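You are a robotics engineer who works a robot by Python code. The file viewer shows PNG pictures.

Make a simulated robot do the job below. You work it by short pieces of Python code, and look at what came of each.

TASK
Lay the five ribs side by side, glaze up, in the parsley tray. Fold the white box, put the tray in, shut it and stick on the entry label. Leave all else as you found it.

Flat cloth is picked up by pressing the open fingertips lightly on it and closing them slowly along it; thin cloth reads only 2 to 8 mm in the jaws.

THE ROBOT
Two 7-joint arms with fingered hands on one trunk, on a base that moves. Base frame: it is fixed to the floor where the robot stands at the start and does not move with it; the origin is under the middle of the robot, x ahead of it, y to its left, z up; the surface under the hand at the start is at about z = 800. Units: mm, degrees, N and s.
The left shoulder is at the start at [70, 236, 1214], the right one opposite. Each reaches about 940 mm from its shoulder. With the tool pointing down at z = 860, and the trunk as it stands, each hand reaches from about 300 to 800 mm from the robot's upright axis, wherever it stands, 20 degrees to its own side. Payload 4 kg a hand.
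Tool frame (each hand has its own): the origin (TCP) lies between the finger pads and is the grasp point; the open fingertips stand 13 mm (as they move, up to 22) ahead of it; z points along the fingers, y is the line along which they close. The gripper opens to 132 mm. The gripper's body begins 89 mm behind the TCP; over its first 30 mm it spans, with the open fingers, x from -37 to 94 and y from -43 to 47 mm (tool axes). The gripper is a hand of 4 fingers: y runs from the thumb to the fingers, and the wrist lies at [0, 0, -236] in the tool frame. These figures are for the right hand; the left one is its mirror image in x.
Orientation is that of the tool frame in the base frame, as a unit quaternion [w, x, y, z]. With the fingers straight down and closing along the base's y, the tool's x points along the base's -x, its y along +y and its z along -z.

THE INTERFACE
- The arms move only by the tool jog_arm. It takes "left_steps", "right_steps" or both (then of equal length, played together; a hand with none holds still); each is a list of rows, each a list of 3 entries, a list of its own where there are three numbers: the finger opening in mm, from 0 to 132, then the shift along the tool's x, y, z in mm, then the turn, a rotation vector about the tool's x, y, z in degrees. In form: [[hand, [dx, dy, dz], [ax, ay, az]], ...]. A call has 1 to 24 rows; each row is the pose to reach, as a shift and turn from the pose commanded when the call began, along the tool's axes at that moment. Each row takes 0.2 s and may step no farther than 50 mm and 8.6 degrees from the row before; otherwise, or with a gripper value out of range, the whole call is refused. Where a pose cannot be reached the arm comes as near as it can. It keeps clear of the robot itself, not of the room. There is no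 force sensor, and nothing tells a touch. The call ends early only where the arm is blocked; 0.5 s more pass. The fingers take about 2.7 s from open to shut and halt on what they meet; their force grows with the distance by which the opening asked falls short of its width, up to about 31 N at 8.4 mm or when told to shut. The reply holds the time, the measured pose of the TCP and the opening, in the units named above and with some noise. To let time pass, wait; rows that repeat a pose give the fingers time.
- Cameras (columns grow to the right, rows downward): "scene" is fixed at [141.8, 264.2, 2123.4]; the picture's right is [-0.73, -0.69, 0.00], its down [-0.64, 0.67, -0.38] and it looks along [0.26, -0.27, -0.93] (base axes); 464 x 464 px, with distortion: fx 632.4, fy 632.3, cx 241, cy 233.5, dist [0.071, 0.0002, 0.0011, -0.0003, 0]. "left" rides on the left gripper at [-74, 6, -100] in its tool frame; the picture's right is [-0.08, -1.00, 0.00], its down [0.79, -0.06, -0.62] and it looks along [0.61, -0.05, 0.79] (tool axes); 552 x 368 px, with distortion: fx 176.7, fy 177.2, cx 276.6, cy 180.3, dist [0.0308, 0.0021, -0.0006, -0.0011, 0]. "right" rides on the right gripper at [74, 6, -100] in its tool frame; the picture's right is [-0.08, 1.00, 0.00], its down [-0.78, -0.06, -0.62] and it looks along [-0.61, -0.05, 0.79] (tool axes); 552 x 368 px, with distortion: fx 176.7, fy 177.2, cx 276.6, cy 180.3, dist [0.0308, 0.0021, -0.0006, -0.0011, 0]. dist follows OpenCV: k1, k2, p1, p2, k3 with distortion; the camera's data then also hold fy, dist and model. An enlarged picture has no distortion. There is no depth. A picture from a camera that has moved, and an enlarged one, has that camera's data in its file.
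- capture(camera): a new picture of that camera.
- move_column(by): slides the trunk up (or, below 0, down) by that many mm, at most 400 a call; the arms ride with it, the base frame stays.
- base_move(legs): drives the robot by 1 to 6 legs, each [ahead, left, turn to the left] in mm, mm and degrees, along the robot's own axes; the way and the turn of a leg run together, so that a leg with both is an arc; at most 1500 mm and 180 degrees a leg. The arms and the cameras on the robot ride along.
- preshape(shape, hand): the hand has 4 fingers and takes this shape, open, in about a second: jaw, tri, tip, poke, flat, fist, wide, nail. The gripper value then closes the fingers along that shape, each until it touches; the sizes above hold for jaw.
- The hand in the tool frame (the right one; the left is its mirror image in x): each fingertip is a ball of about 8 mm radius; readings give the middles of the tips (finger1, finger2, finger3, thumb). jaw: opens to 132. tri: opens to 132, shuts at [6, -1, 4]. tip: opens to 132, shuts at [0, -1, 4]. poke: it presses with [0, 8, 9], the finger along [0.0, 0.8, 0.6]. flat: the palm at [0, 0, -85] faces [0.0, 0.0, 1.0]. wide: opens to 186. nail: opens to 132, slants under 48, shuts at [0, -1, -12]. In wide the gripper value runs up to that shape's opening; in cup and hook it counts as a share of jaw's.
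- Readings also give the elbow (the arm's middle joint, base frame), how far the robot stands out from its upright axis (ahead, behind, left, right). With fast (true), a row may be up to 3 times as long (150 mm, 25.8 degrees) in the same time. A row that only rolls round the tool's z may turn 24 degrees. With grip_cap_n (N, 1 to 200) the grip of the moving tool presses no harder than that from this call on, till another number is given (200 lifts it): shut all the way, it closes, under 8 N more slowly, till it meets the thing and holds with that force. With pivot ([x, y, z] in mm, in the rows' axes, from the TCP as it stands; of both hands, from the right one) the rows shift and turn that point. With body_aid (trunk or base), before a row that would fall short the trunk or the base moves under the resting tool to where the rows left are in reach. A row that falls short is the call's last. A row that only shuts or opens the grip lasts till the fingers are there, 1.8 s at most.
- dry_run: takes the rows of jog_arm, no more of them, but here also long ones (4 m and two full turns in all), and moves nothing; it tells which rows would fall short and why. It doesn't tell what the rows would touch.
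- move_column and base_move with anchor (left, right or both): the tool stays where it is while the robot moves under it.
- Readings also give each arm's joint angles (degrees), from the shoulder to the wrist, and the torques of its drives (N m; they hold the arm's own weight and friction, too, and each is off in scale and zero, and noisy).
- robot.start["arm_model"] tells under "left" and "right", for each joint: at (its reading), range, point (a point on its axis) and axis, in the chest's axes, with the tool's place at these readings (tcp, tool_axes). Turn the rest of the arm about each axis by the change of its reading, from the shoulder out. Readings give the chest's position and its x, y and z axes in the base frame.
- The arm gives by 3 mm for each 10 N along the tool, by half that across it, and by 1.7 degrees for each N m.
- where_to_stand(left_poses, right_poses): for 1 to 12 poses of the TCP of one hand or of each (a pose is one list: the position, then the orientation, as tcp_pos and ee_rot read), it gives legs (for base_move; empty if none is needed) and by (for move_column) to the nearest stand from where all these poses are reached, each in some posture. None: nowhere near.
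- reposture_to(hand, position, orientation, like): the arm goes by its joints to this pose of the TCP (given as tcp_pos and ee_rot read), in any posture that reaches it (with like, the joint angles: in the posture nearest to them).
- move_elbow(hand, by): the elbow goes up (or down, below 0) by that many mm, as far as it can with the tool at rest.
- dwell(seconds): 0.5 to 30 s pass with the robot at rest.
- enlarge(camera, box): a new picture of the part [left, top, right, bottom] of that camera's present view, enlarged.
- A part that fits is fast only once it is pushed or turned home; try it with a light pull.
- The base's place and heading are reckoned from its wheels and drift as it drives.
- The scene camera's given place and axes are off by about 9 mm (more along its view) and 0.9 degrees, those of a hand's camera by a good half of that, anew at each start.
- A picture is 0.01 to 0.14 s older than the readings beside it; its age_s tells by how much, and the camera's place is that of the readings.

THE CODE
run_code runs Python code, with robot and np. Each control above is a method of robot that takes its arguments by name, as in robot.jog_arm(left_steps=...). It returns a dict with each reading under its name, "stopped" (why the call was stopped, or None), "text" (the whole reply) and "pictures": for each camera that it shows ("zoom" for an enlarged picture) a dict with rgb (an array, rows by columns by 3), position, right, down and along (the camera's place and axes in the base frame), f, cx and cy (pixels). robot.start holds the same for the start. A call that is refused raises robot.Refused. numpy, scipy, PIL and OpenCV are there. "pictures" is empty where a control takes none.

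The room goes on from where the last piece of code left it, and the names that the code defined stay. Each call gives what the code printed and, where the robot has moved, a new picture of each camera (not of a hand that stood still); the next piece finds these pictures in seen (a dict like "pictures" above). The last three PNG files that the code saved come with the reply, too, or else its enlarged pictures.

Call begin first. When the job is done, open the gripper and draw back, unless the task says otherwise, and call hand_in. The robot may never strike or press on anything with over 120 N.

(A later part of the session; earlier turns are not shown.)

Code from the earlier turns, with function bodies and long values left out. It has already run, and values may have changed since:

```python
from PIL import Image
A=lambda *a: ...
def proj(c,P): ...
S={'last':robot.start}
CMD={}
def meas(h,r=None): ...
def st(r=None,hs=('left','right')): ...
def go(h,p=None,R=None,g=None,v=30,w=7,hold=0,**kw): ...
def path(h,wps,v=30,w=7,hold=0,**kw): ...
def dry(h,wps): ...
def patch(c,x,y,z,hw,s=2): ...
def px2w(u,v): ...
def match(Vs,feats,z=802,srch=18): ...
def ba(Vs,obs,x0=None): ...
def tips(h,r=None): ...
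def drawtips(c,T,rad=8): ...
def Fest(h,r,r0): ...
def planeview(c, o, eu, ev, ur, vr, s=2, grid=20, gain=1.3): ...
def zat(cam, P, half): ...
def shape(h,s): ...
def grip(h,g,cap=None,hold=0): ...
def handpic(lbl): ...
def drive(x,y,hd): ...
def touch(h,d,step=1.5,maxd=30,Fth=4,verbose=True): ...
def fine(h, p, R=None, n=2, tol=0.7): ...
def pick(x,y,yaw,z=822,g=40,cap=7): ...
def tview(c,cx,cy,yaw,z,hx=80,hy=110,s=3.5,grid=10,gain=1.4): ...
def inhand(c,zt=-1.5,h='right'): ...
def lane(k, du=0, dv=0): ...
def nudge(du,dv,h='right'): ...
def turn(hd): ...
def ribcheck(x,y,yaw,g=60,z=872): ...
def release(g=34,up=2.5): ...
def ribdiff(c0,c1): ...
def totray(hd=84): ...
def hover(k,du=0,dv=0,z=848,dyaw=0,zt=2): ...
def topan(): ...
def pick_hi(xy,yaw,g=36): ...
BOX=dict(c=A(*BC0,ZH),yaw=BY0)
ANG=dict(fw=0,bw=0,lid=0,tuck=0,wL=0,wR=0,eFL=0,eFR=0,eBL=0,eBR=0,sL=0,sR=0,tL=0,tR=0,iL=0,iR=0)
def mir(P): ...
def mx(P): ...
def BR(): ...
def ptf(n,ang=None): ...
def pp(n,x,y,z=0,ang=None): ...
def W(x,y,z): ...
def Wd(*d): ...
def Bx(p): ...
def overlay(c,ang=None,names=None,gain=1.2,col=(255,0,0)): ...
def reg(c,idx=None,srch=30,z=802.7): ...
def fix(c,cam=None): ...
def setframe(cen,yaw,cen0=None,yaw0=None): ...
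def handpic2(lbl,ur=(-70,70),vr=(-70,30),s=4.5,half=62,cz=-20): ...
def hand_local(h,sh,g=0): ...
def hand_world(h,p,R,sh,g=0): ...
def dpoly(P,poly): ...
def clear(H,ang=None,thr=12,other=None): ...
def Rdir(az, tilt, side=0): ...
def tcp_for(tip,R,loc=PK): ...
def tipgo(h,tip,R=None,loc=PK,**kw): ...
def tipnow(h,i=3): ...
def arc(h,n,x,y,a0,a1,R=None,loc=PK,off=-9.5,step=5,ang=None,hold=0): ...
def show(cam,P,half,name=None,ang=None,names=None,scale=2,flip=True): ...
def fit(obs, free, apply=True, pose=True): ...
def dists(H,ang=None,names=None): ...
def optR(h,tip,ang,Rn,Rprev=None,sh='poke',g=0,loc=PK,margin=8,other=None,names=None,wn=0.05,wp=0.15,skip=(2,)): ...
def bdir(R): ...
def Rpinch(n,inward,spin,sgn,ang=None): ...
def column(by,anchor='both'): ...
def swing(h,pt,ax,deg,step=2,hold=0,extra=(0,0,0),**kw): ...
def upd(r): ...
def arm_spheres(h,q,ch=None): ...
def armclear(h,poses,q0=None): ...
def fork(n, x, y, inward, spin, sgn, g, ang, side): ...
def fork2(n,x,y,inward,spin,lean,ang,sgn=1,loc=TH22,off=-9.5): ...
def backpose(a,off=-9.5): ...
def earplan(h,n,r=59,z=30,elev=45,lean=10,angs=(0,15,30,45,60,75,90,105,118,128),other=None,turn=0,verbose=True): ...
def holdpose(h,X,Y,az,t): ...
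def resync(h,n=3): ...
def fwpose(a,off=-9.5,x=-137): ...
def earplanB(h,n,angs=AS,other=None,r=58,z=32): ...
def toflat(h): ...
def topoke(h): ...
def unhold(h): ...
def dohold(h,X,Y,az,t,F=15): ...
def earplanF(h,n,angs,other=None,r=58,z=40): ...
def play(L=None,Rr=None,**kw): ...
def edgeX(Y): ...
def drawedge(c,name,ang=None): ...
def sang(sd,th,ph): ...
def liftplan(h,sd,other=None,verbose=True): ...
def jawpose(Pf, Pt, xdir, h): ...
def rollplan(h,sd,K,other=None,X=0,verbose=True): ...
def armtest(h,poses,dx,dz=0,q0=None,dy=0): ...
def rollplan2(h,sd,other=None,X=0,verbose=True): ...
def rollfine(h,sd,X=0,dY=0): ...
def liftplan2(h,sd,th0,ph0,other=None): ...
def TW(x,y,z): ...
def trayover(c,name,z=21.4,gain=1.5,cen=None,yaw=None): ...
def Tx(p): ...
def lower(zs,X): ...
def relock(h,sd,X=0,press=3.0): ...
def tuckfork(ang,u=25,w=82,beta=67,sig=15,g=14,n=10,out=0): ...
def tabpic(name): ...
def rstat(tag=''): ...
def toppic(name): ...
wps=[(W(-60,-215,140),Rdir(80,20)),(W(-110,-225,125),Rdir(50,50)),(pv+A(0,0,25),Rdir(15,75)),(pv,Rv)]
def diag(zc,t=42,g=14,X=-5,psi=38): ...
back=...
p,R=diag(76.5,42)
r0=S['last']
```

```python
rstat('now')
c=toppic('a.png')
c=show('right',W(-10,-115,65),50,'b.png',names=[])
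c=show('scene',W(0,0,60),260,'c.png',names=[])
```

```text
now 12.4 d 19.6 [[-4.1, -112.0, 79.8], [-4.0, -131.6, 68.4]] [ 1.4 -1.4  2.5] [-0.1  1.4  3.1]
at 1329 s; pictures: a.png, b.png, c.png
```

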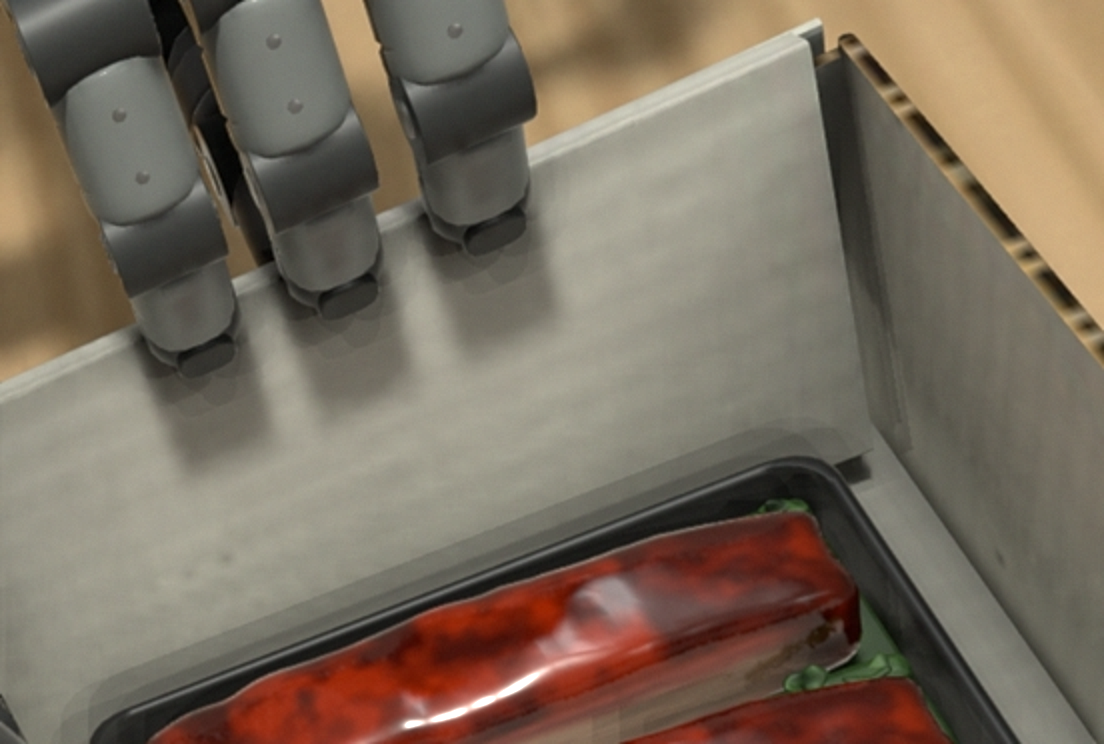

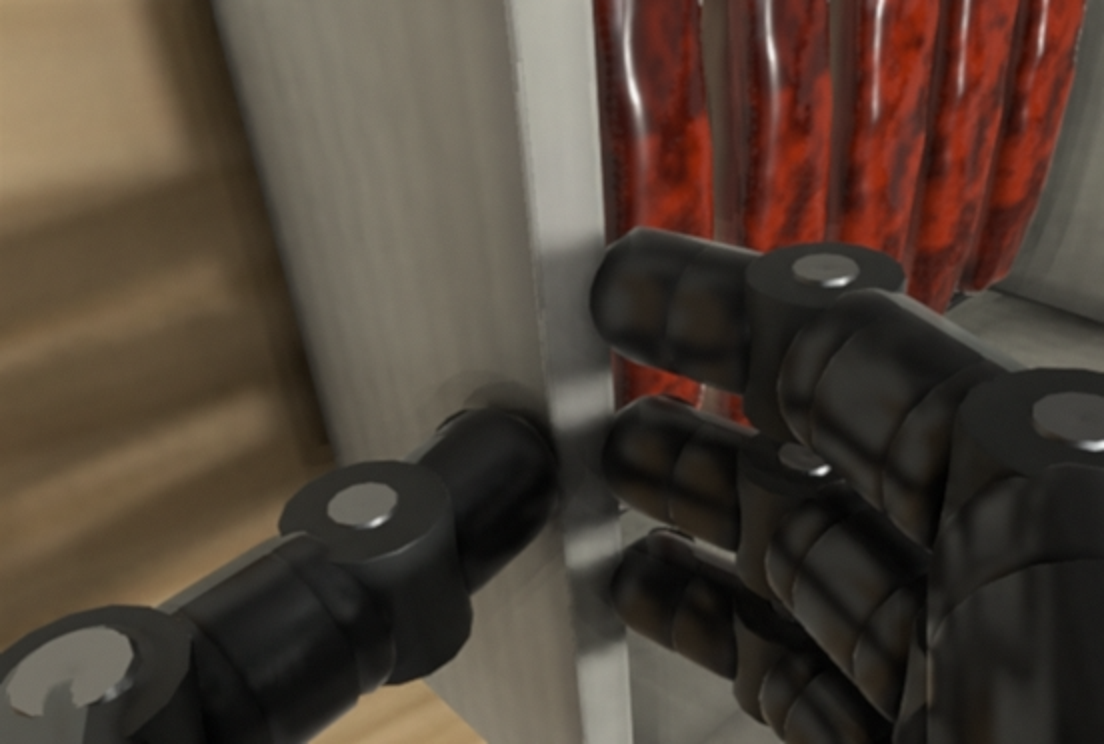

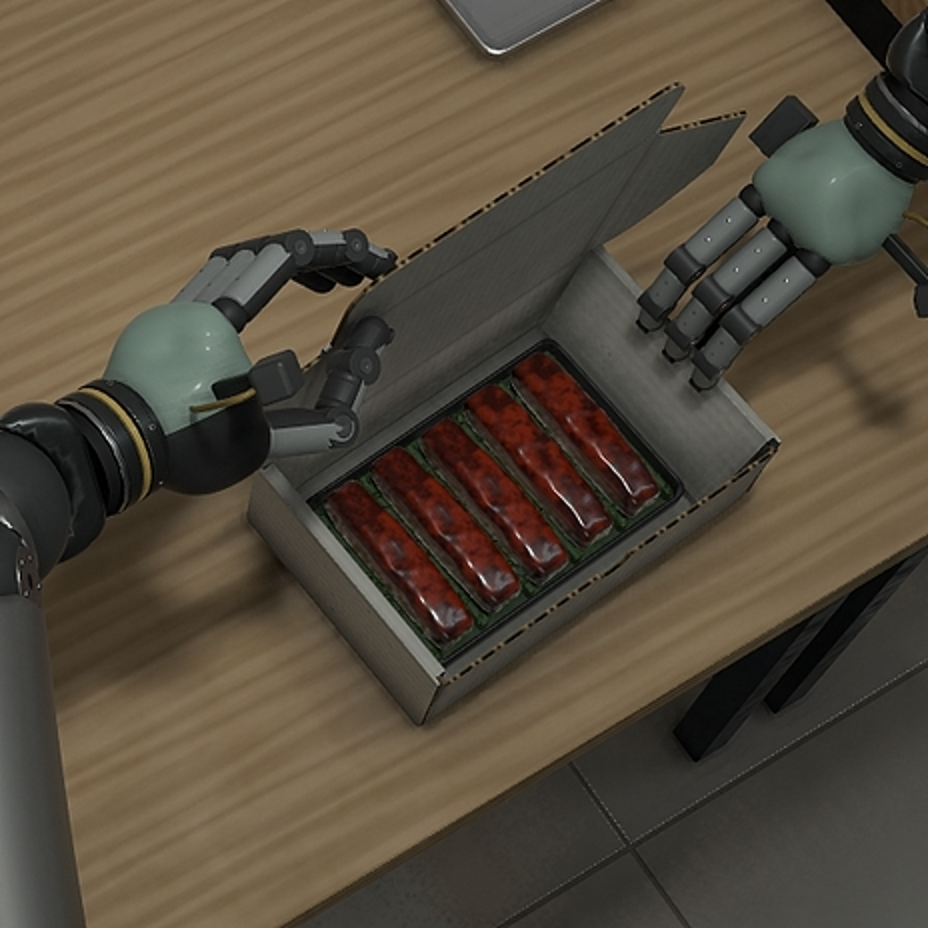

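```python
for i in range(3):
    go('right',CMD['right'][0]+A(0,0,-2),hold=1);rstat(i)
    T=Bx(tips('right'));F=Fest('right',S['last'],r0)
    if T[1,1]>-108 or F[2]>26 or T[1,2]<74.5: break
c=toppic('a.png')
c=show('right',W(-10,-115,65),50,'b.png',names=[])
```

```text
0 11.3 d 19.8 [[-4.0, -112.0, 79.4], [-3.1, -131.8, 67.1]] [ 1.5 -1.4  4.1] [-2.2  0.8  8.5]
1 10.6 d 19.8 [[-4.8, -110.0, 78.3], [-3.7, -129.7, 67.7]] [0.8 0.2 4.9] [-2.4  1.1 11.1]
2 12.3 d 19.8 [[-4.3, -110.6, 78.9], [-3.2, -130.4, 68.3]] [ 1.2 -0.5  7.5] [-5.1  0.4 15.8]
at 1332 s; pictures: scene, a.png, b.png
```

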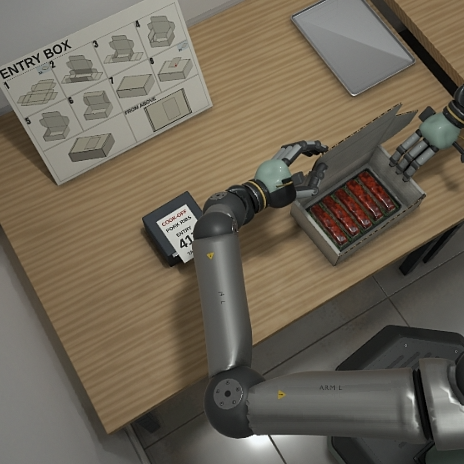

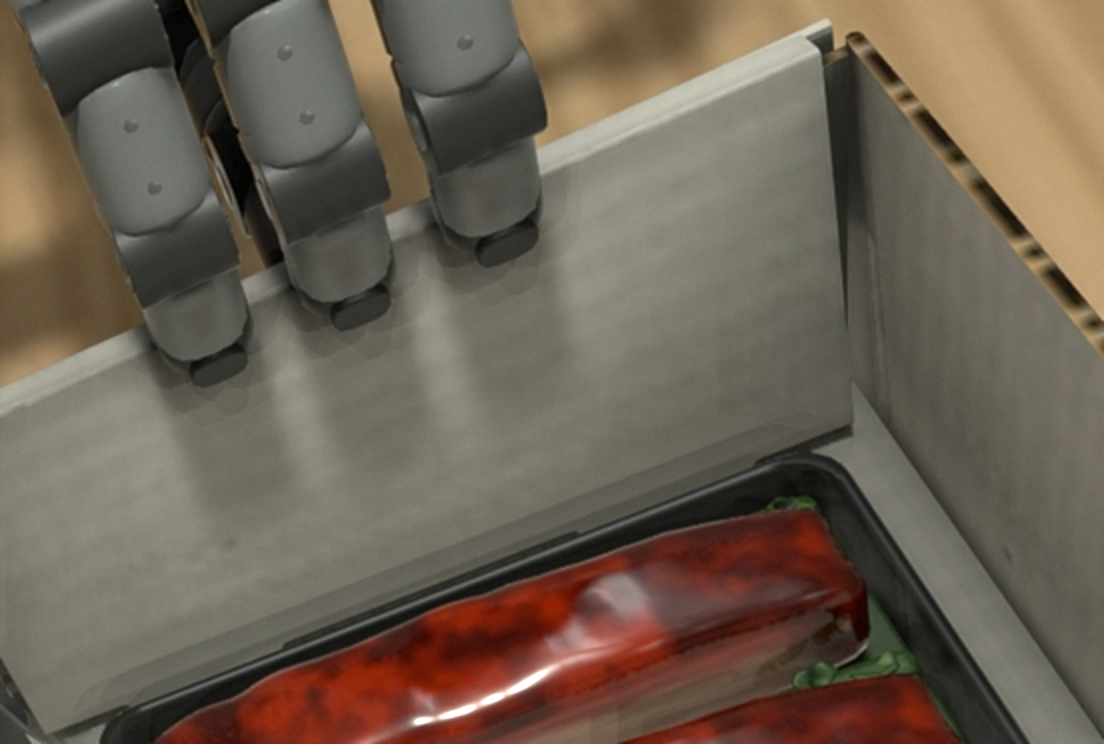

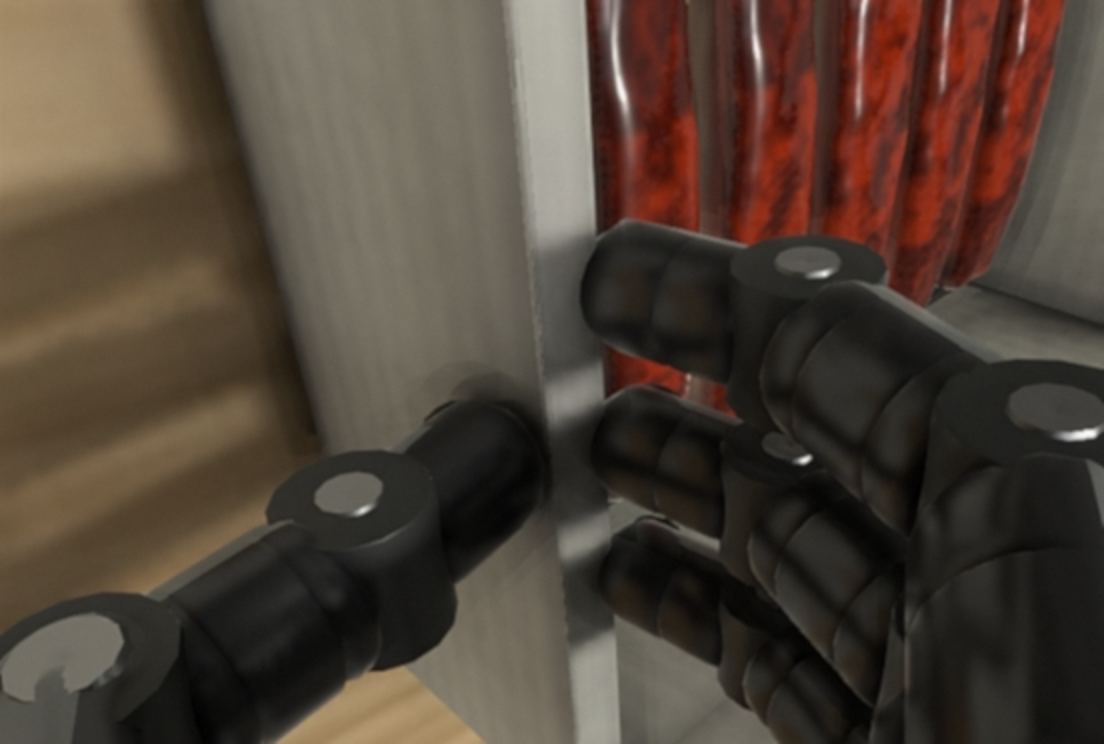

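```python
for i in range(3):
    go('right',CMD['right'][0]+A(0,0,-2),hold=1);rstat(i)
    T=Bx(tips('right'));F=Fest('right',S['last'],r0)
    if T[1,1]>-107.5 or F[2]>25 or T[1,2]<74.5: break
c=toppic('a.png')
c=show('right',W(-10,-115,65),50,'b.png',names=[])
```

```text
0 12.3 d 19.8 [[-4.1, -110.9, 78.6], [-3.1, -130.6, 68.0]] [ 1.3 -0.8  9.2] [-7.8  2.4 20.7]
1 11.8 d 20.5 [[-3.6, -107.7, 77.6], [-3.1, -128.2, 65.4]] [2.  0.9 8. ] [-9.2 -2.1 23. ]
2 13.1 d 21.9 [[-4.7, -107.9, 78.5], [-4.2, -129.9, 68.0]] [ 0.8 -0.6 10.5] [-7.4 -0.9 22.1]
at 1335 s; pictures: scene, right, a.png, b.png
```

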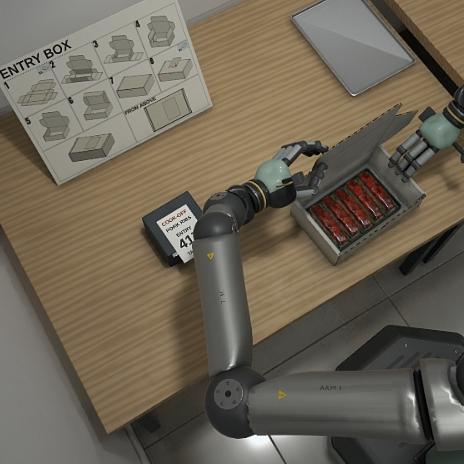

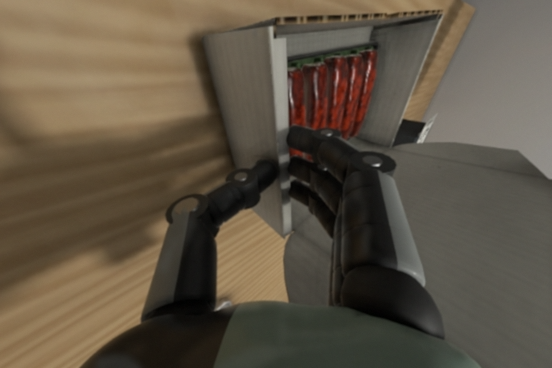

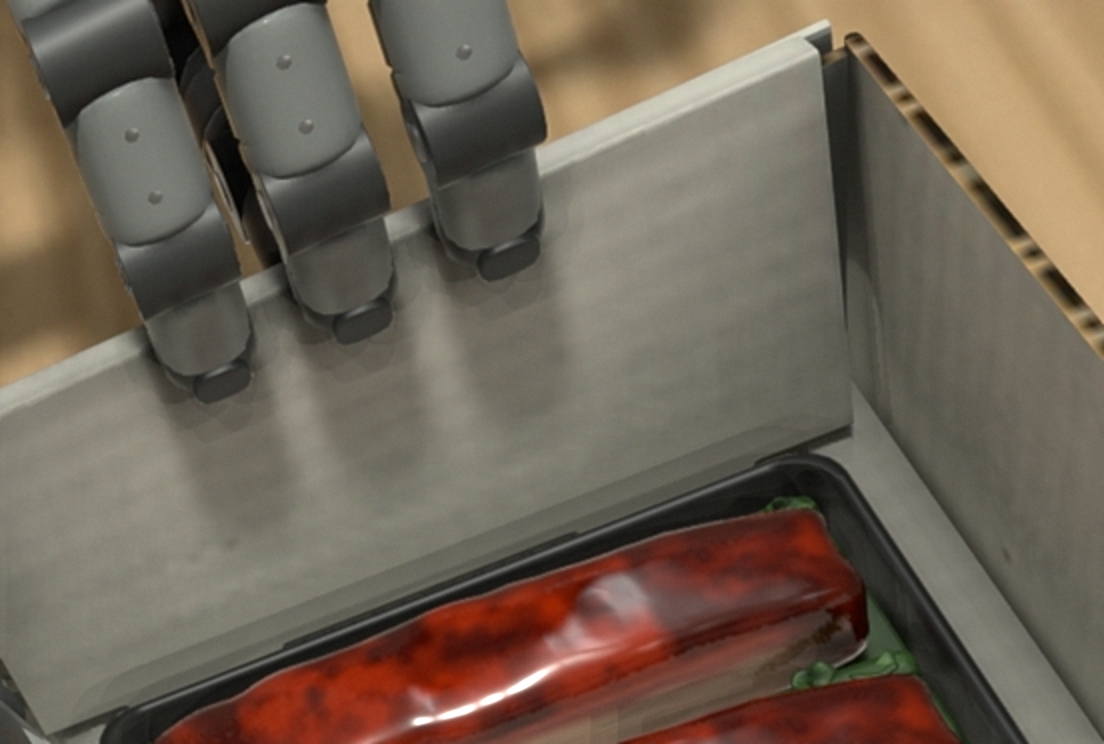

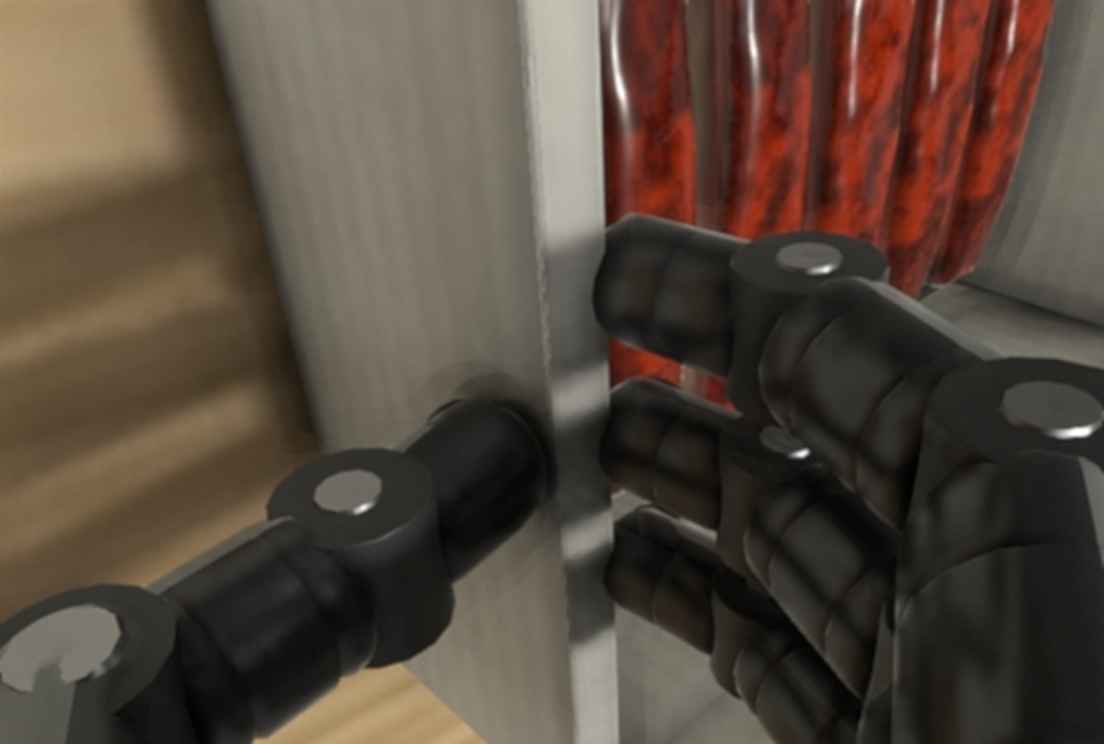

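```python
c=tabpic('t0.png')
for i in range(2):
    go('right',CMD['right'][0]+Wd(0,-2,0),hold=1);rstat(i)
c=toppic('a.png');c=tabpic('t1.png')
I=Image.new('RGB',(800,820));I.paste(Image.open('t0.png'),(0,0));I.paste(Image.open('t1.png'),(0,410));I.save('b.png')
c=show('right',W(-10,-115,65),50,'c.png',names=[])
```

```text
0 13.1 d 21.9 [[-4.7, -108.0, 78.3], [-4.2, -130.0, 67.8]] [ 1.1  1.3 10.3] [-6.2  2.  20.5]
1 13.0 d 21.9 [[-4.8, -108.3, 78.3], [-4.2, -130.2, 67.7]] [ 1.4  3.  10.2] [-4.4  6.8 21.8]
at 1336 s; pictures: scene, t1.png, b.png, c.png
```

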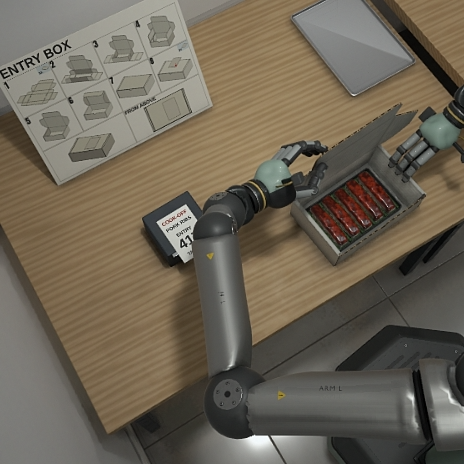

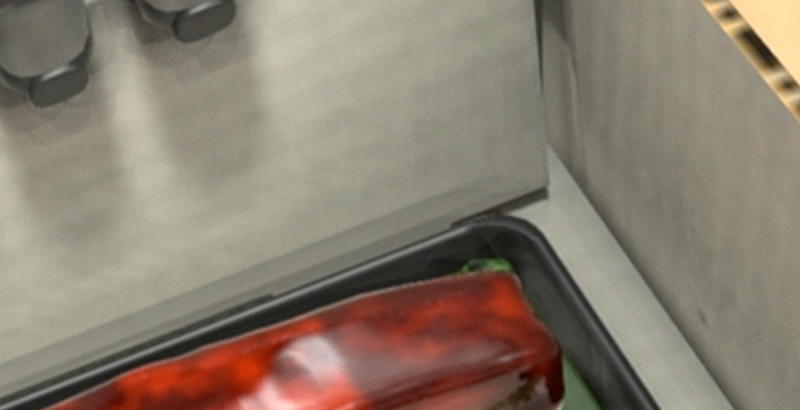

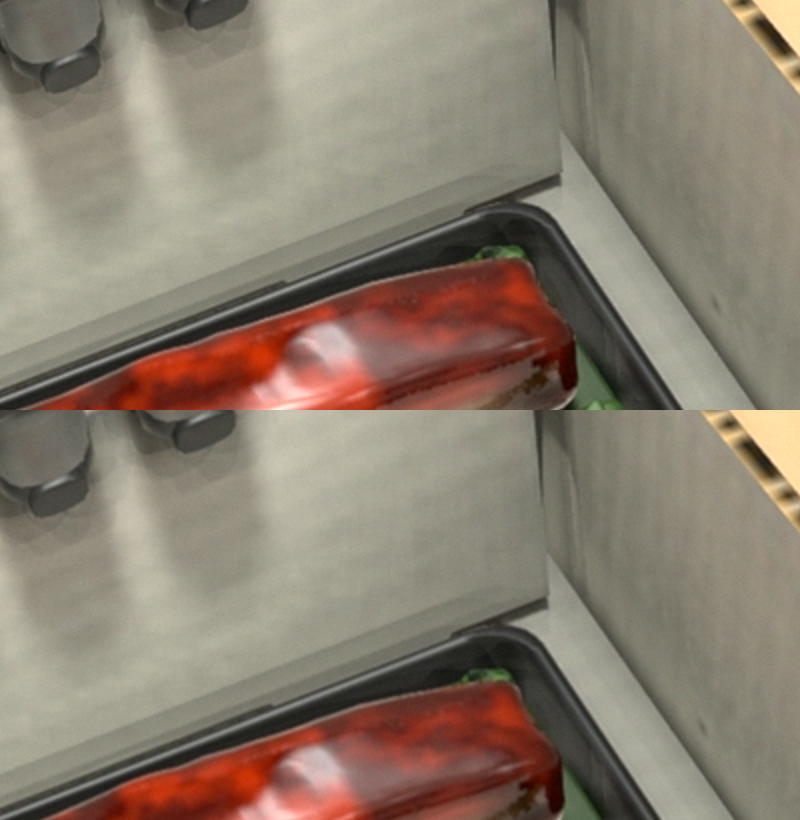

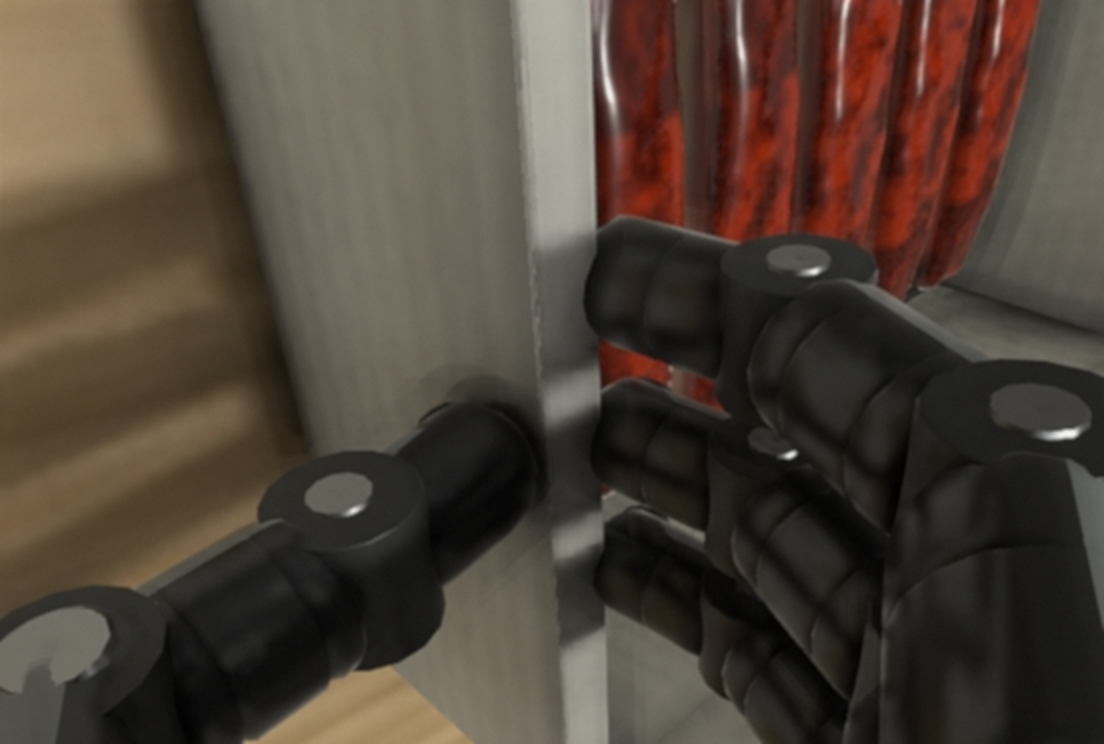

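```python
go('right',CMD['right'][0]+Wd(0,4,0),v=4,hold=1);rstat('back')
go('right',CMD['right'][0]+A(0,0,8),v=2,hold=1);rstat('up')
c=toppic('a.png')
go('right',CMD['right'][0]+A(0,0,2),g=28,hold=2);rstat('open')
go('right',CMD['right'][0]+Wd(0,-10,0)+A(0,0,35),v=10,hold=1);rstat('clear')
c=toppic('b.png')
Rr=Rdir(-90*-1,0);print(np.round(Rr,2),np.round(Rdir(90,0),2))
print(armclear('right',[(W(-4,-112,115),Rdir(90,0)),(W(-4,-112,48),Rdir(90,0))]))
print(clear(hand_world('right',W(-4,-112,115),Rdir(90,0),'jaw',28)),'|',clear(hand_world('right',W(-4,-112,50),Rdir(90,0),'jaw',28)))
```

```text
back 13.0 d 22.0 [[-4.7, -108.0, 78.0], [-4.2, -130.0, 67.6]] [ 0.8 -0.7 10.1] [-5.7  0.4 20.3]
up 11.9 d 20.4 [[-3.6, -107.9, 76.9], [-3.2, -128.3, 66.3]] [2.1 0.1 2.6] [-1.8 -0.1  6.2]
open 25.7 d 33.6 [[-4.4, -102.9, 83.6], [-4.7, -136.5, 58.8]] [0.4 0.3 2.7] [-1.3 -0.7  1.7]
clear 27.9 d 34.6 [[-6.6, -114.2, 117.9], [-6.2, -148.8, 87.5]] [-1.4  0.9  0.9] [-1.5  0.2  1.3]
[[-0.98  0.18  0.  ]
 [ 0.18  0.98  0.  ]
 [ 0.    0.   -1.  ]] [[-0.98  0.18  0.  ]
 [ 0.18  0.98  0.  ]
 [ 0.    0.   -1.  ]]
['q=[ 78.  31. -92. 101. -84. -11.  71.] e=0 m=0 skewer=153 table2=349 box/table=33', 'q=[ 73.  30. -96.  95. -77. -16.  66.] e=0 m=7 skewer=141 table2=316 box/table=3']
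 | tuck/wrist:7 eBR/ttip:9 eFR/ttip:7 sR/ttip:3 sR/thumb:10 tR/thumb:12 iR/ftip:5
at 1341 s; pictures: scene, right, a.png, b.png
```

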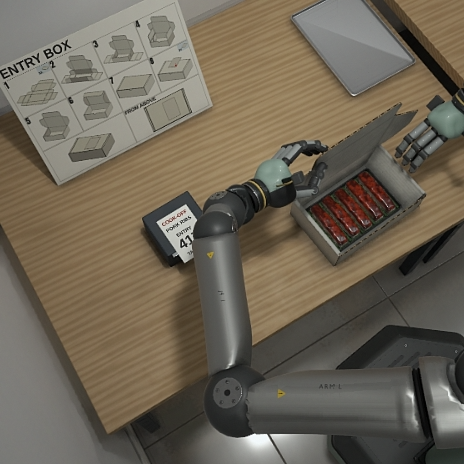

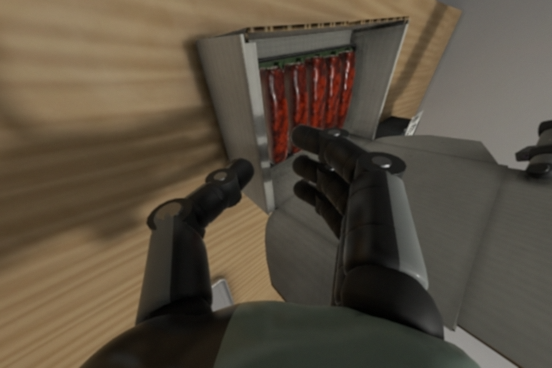

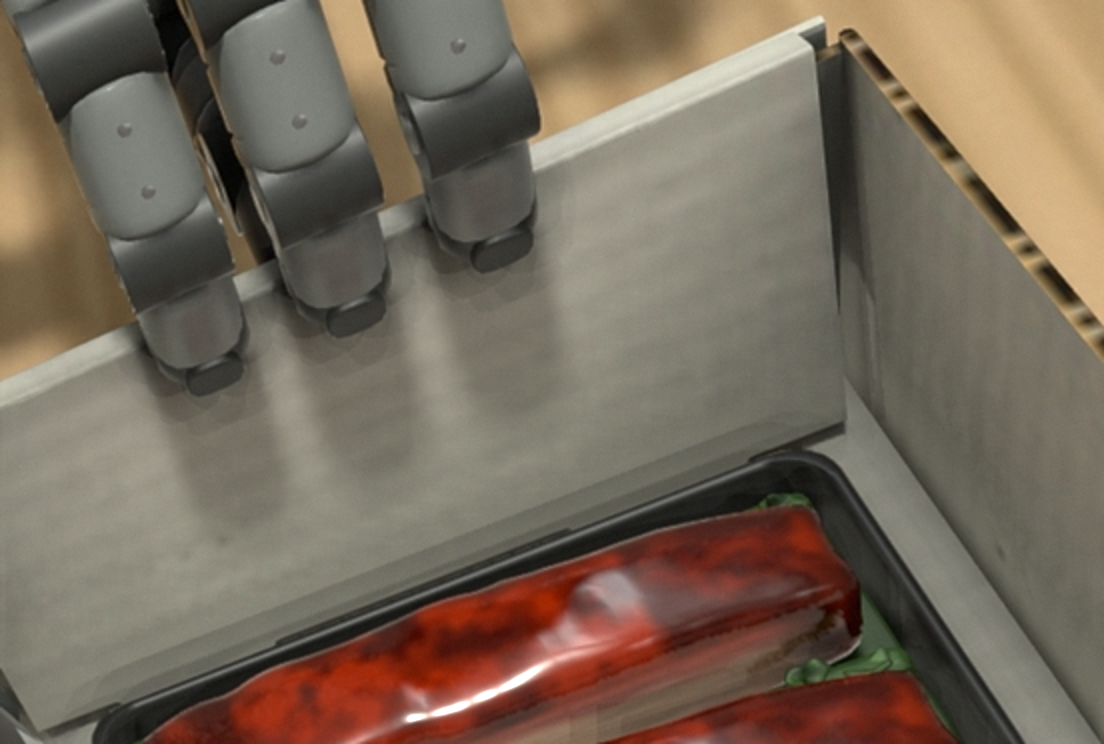

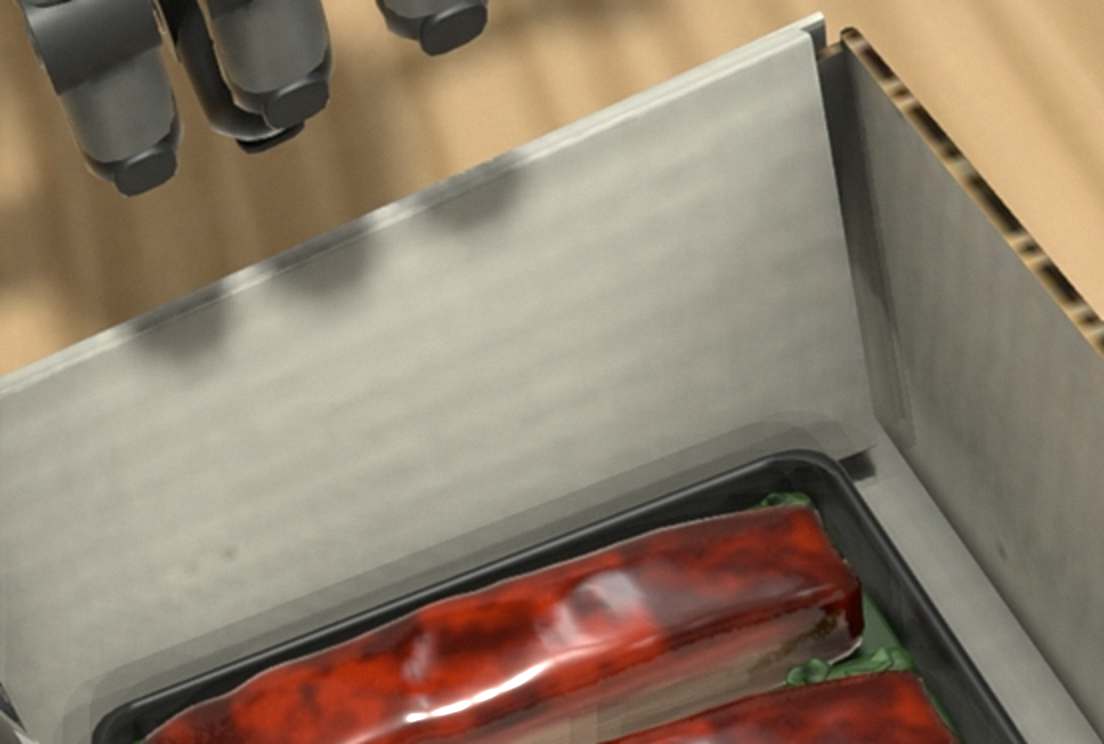

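```python
def pinchpose(zf,tilt,g,X=-8,Yt=-131.0):
    # thumb tip centre at Y=Yt, finger tip at height zf
    R=Rdir(90,tilt);d=np.interp(g,[0,16,30,70],[17,33,47,87])
    Pt=W(X,Yt,zf-d*np.sin(np.radians(tilt)))
    return Pt-R@A(0,-0.5-d/2,4.2),R
p,R=pinchpose(54,10,28,Yt=-135)
print(Bx(p),clear(hand_world('right',p,R,'jaw',28),other=hand_world('left',*meas('left'),'jaw',15)))
print(armclear('right',[(p+A(0,0,60),R),(p,R),pinchpose(50,0,9)]))
print(dry('right',[(p+A(0,0,60),R),(p,R)]))
```

```text
[  -8.   -113.08   54.32] eBR/ttip:11 eFR/ttip:7 sR/ttip:3 iR/ftip:7 hands wrist-ftip:191
['q=[ 66.  39. -76. 104. -84. -14.  63.] e=0 m=0 skewer=126 table2=300 box/table=50', 'q=[ 61.  38. -79.  98. -77. -18.  56.] e=0 m=7 skewer=123 table2=274 box/table=27', 'q=[ 66.  31. -85.  96. -84. -21.  64.] e=0 m=0 skewer=130 table2=288 box/table=9']
every row is in reach
right fingertips at the last pose, as now bent (base frame): [[303.0, -441.0, 855.0], [326.0, -444.0, 855.0], [348.0, -448.0, 856.0], [318.0, -489.0, 849.0]]
at 1341 s; pictures: scene
```

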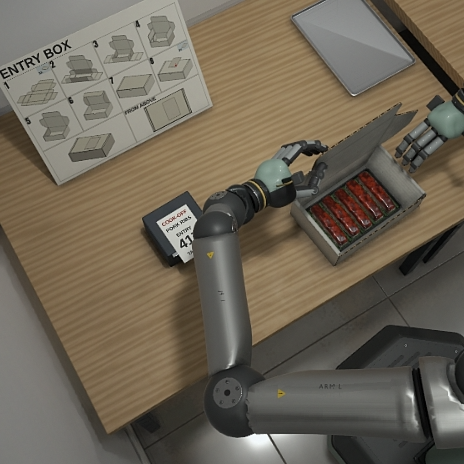

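```python
go('right',p+A(0,0,60),R,v=25,hold=1);e=meas('right')[0]-CMD['right'][0];print(e)
go('right',p,R,v=8,hold=1);r0=S['last'];rstat('down')
E=meas('right')[0]-CMD['right'][0];print(E)
p,R=pinchpose(54,10,17);go('right',p-E,R,g=17,hold=2);rstat('17')
c=toppic('a.png');c=show('right',W(-10,-115,50),60,'b.png',names=[])
```

```text
[0.94 0.43 1.18]
down 28.1 d 45.5 [[-7.4, -89.8, 55.0], [-7.1, -135.3, 47.6]] [0.7 0.6 1.2] [-0. -0. -0.]
[0.74 0.63 1.18]
17 16.6 d 30.3 [[-8.9, -100.3, 52.4], [-8.9, -130.6, 49.8]] [ 0.2 -0.5  1. ] [-1.5 -2.7  2. ]
at 1347 s; pictures: scene, right, a.png, b.png
```

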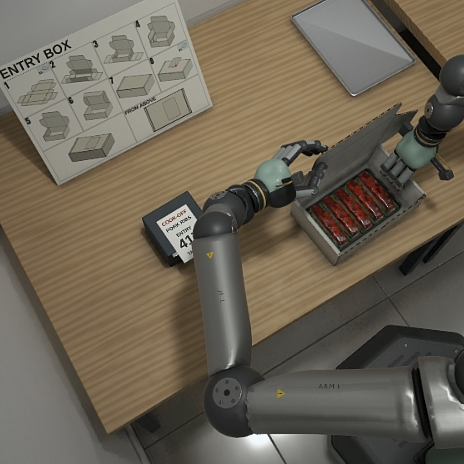

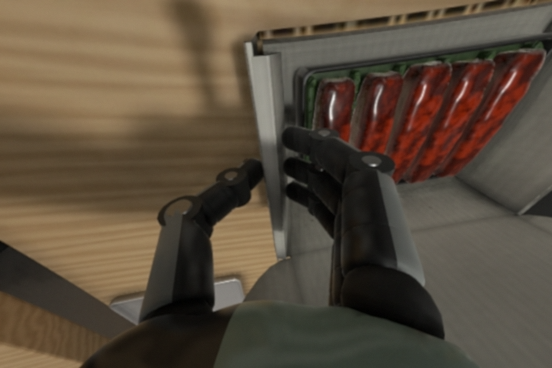

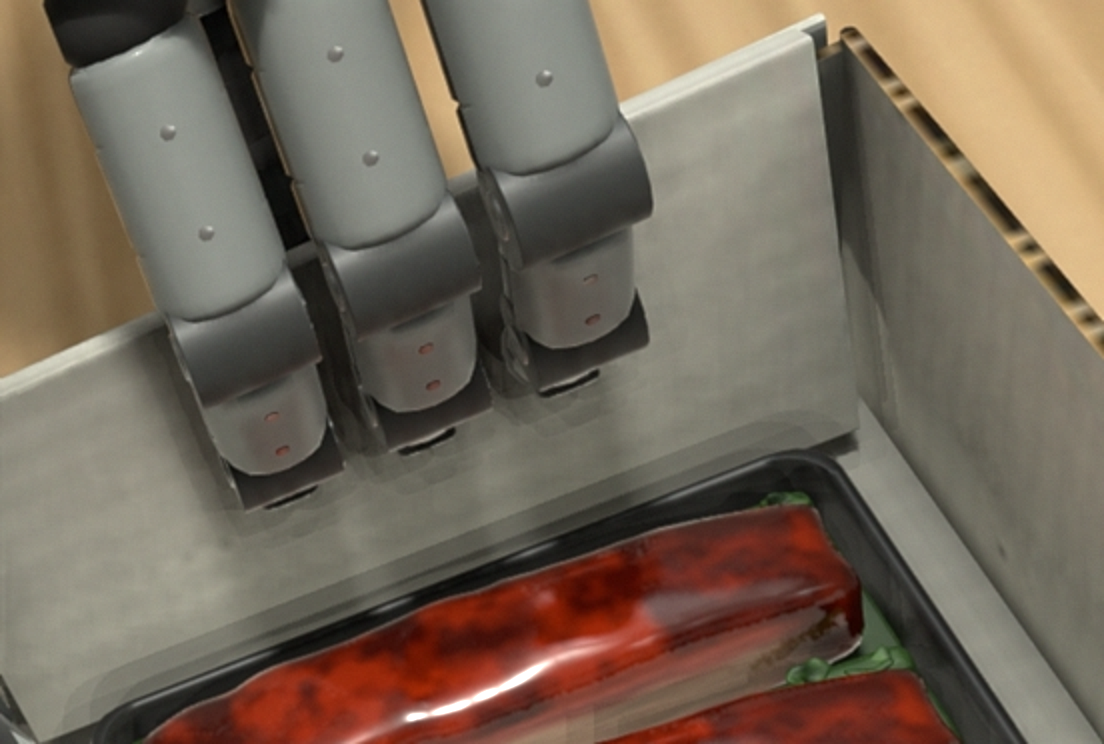

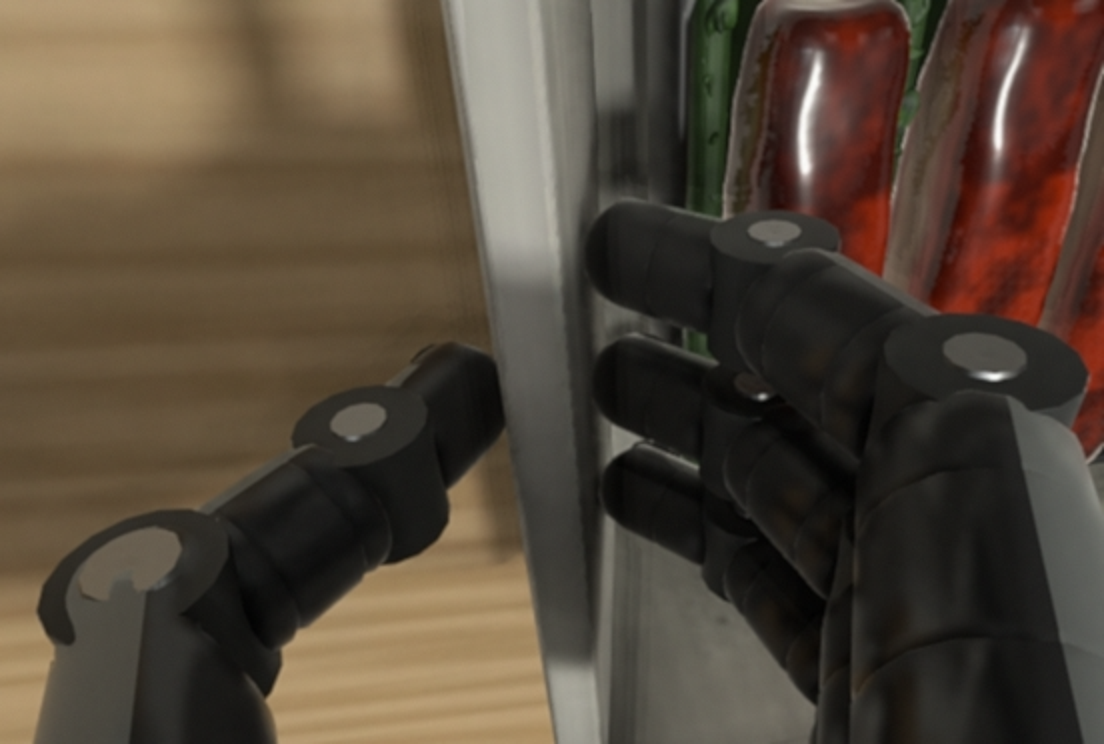

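```python
def montage(files,name,cols=2,size=None):
    Is=[Image.open(f) for f in files]
    if size: Is=[i.resize(size) for i in Is]
    w,h=Is[0].size;rows=(len(Is)+cols-1)//cols;M=Image.new('RGB',(w*cols,h*rows))
    for k,i in enumerate(Is): M.paste(i,((k%cols)*w,(k//cols)*h))
    M.save(name)
def tabpic(name):
    c=show('left',W(-55,-112,4),20,names=[]);Image.fromarray(np.clip(c['rgb']*1.7,0,255).astype(np.uint8)).crop((300,200,900,560)).save(name);return c
fs=[]
for g,tilt,zf in [(14,8,52),(11,6,50.5),(8,4,49),(5,3,48)]:
    p,R=pinchpose(zf,tilt,max(g,10));go('right',p-E,R,g=g,hold=2);rstat(g);tabpic(f't{g}.png');fs.append(f't{g}.png')
montage(fs,'m.png');c=toppic('a.png');c=show('right',W(-40,-115,10),50,'b.png',names=[])
```

```text
14 13.1 d 28.9 [[-8.5, -101.5, 52.0], [-7.4, -130.4, 50.2]] [0.4 0.4 2. ] [-0.7 -1.9  0.9]
11 11.4 d 25.6 [[-6.4, -105.4, 49.0], [-6.0, -131.0, 49.7]] [ 1.9 -0.8  1.6] [-4.  -0.9  6. ]
8 9.3 d 23.7 [[-6.6, -106.7, 48.7], [-6.7, -130.4, 49.3]] [ 2.  -0.9  2.3] [-4.  -0.1  4.7]
5 9.6 d 22.6 [[-7.8, -106.9, 49.5], [-8.0, -129.4, 50.2]] [ 1.  -0.5  2.1] [-3.5 -0.8  5.6]
at 1351 s; pictures: scene, right, m.png, a.png, b.png
```

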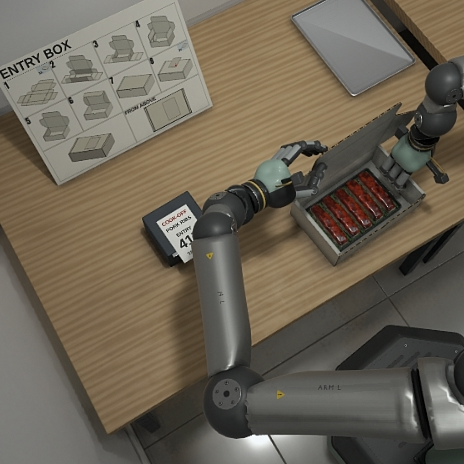

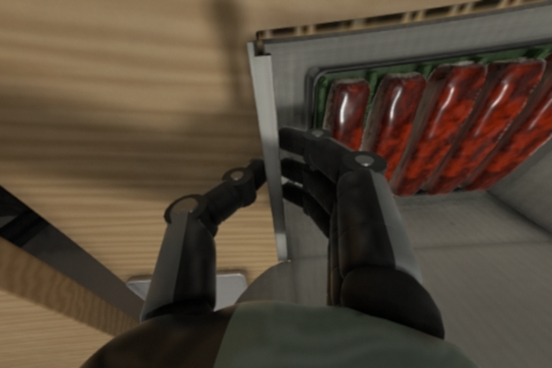

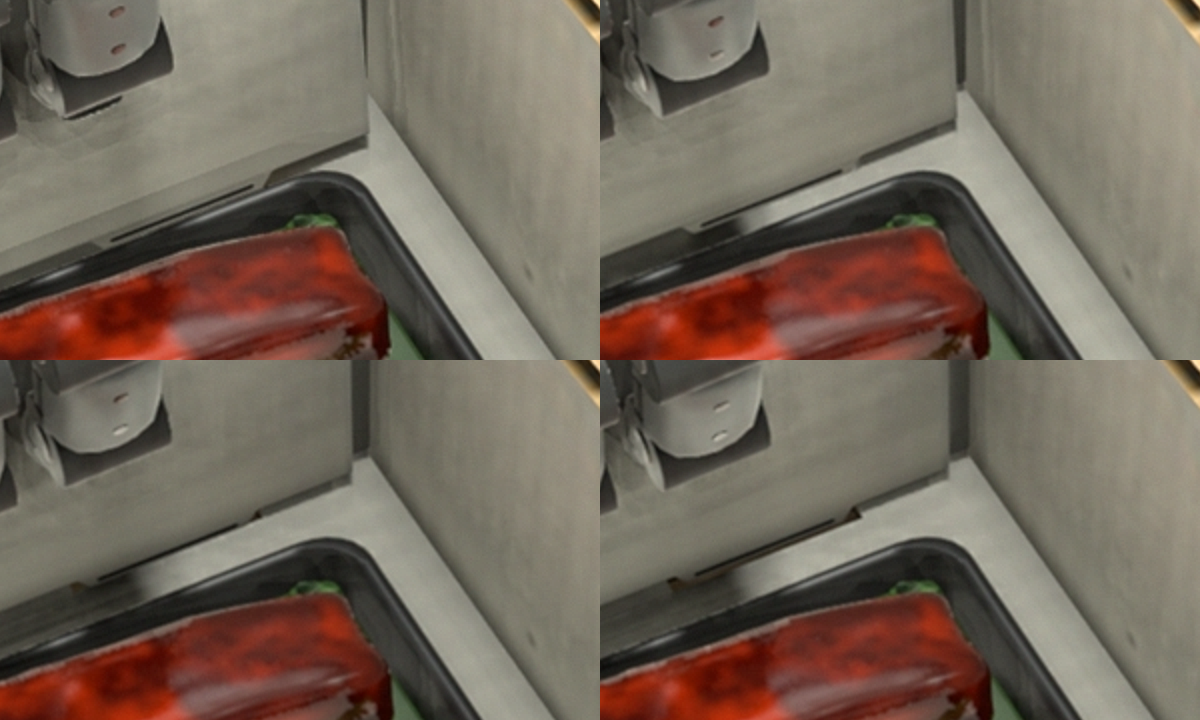

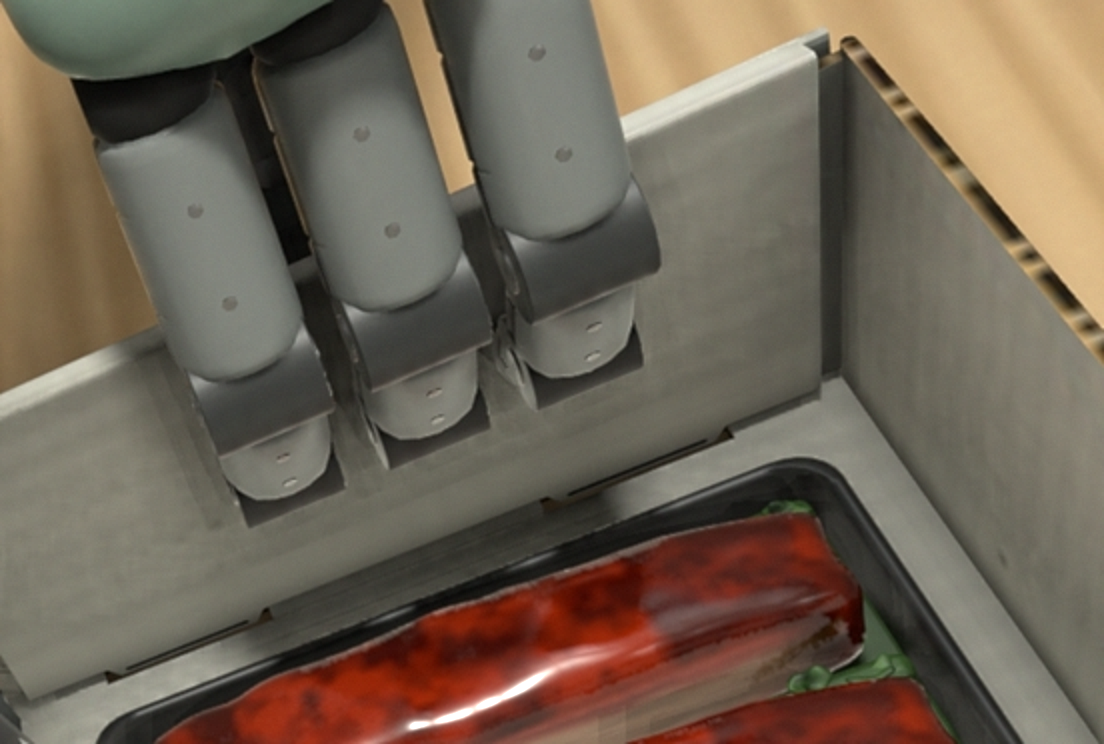

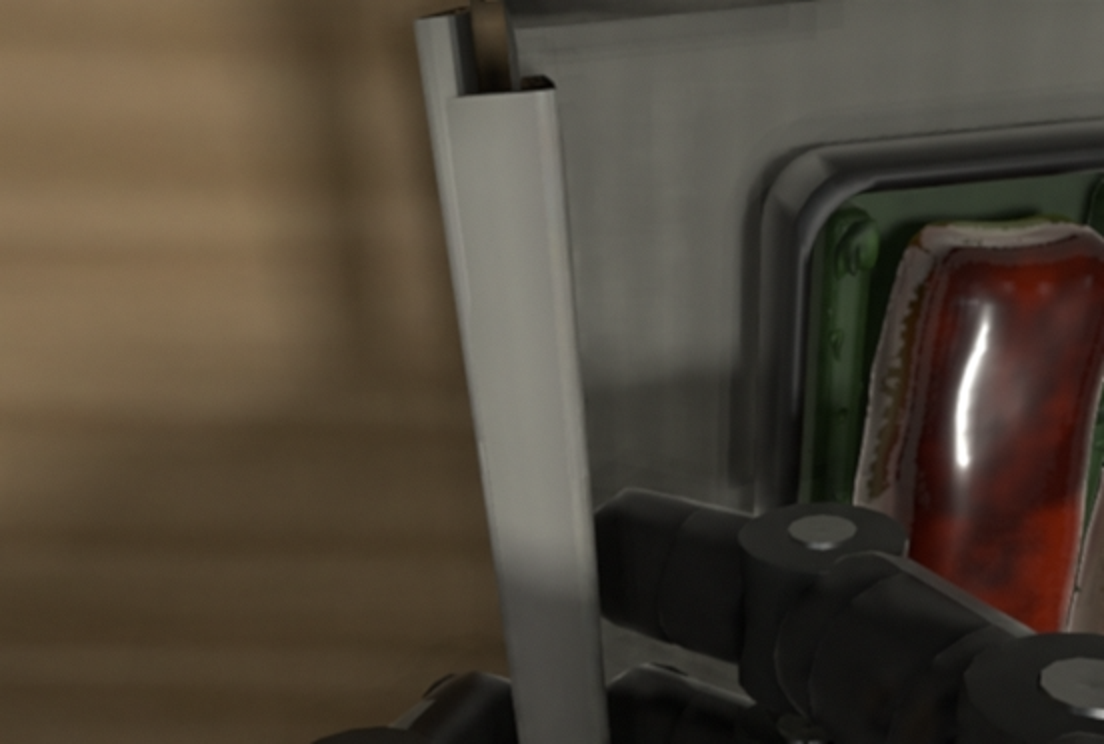

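```python
def tabs2(name):
    out=[]
    for X in (-41,41):
        c=show('left',W(X,-114,3),24,names=[],scale=3);a=np.clip((c['rgb']/255.)**0.7*330,0,255).astype(np.uint8);h,w=a.shape[:2]
        u,v=proj(c,W(X,-114,3))[0].astype(int);u=np.clip(u,330,w-330);v=np.clip(v,150,h-150)
        out.append(Image.fromarray(a[v-150:v+150,u-330:u+330]).resize((1320,600),Image.BICUBIC))
    M=Image.new('RGB',(1320,1200));M.paste(out[0],(0,0));M.paste(out[1],(0,600));M.save(name)
tabs2('a.png')
```

```text
at 1351 s; pictures: a.png
```

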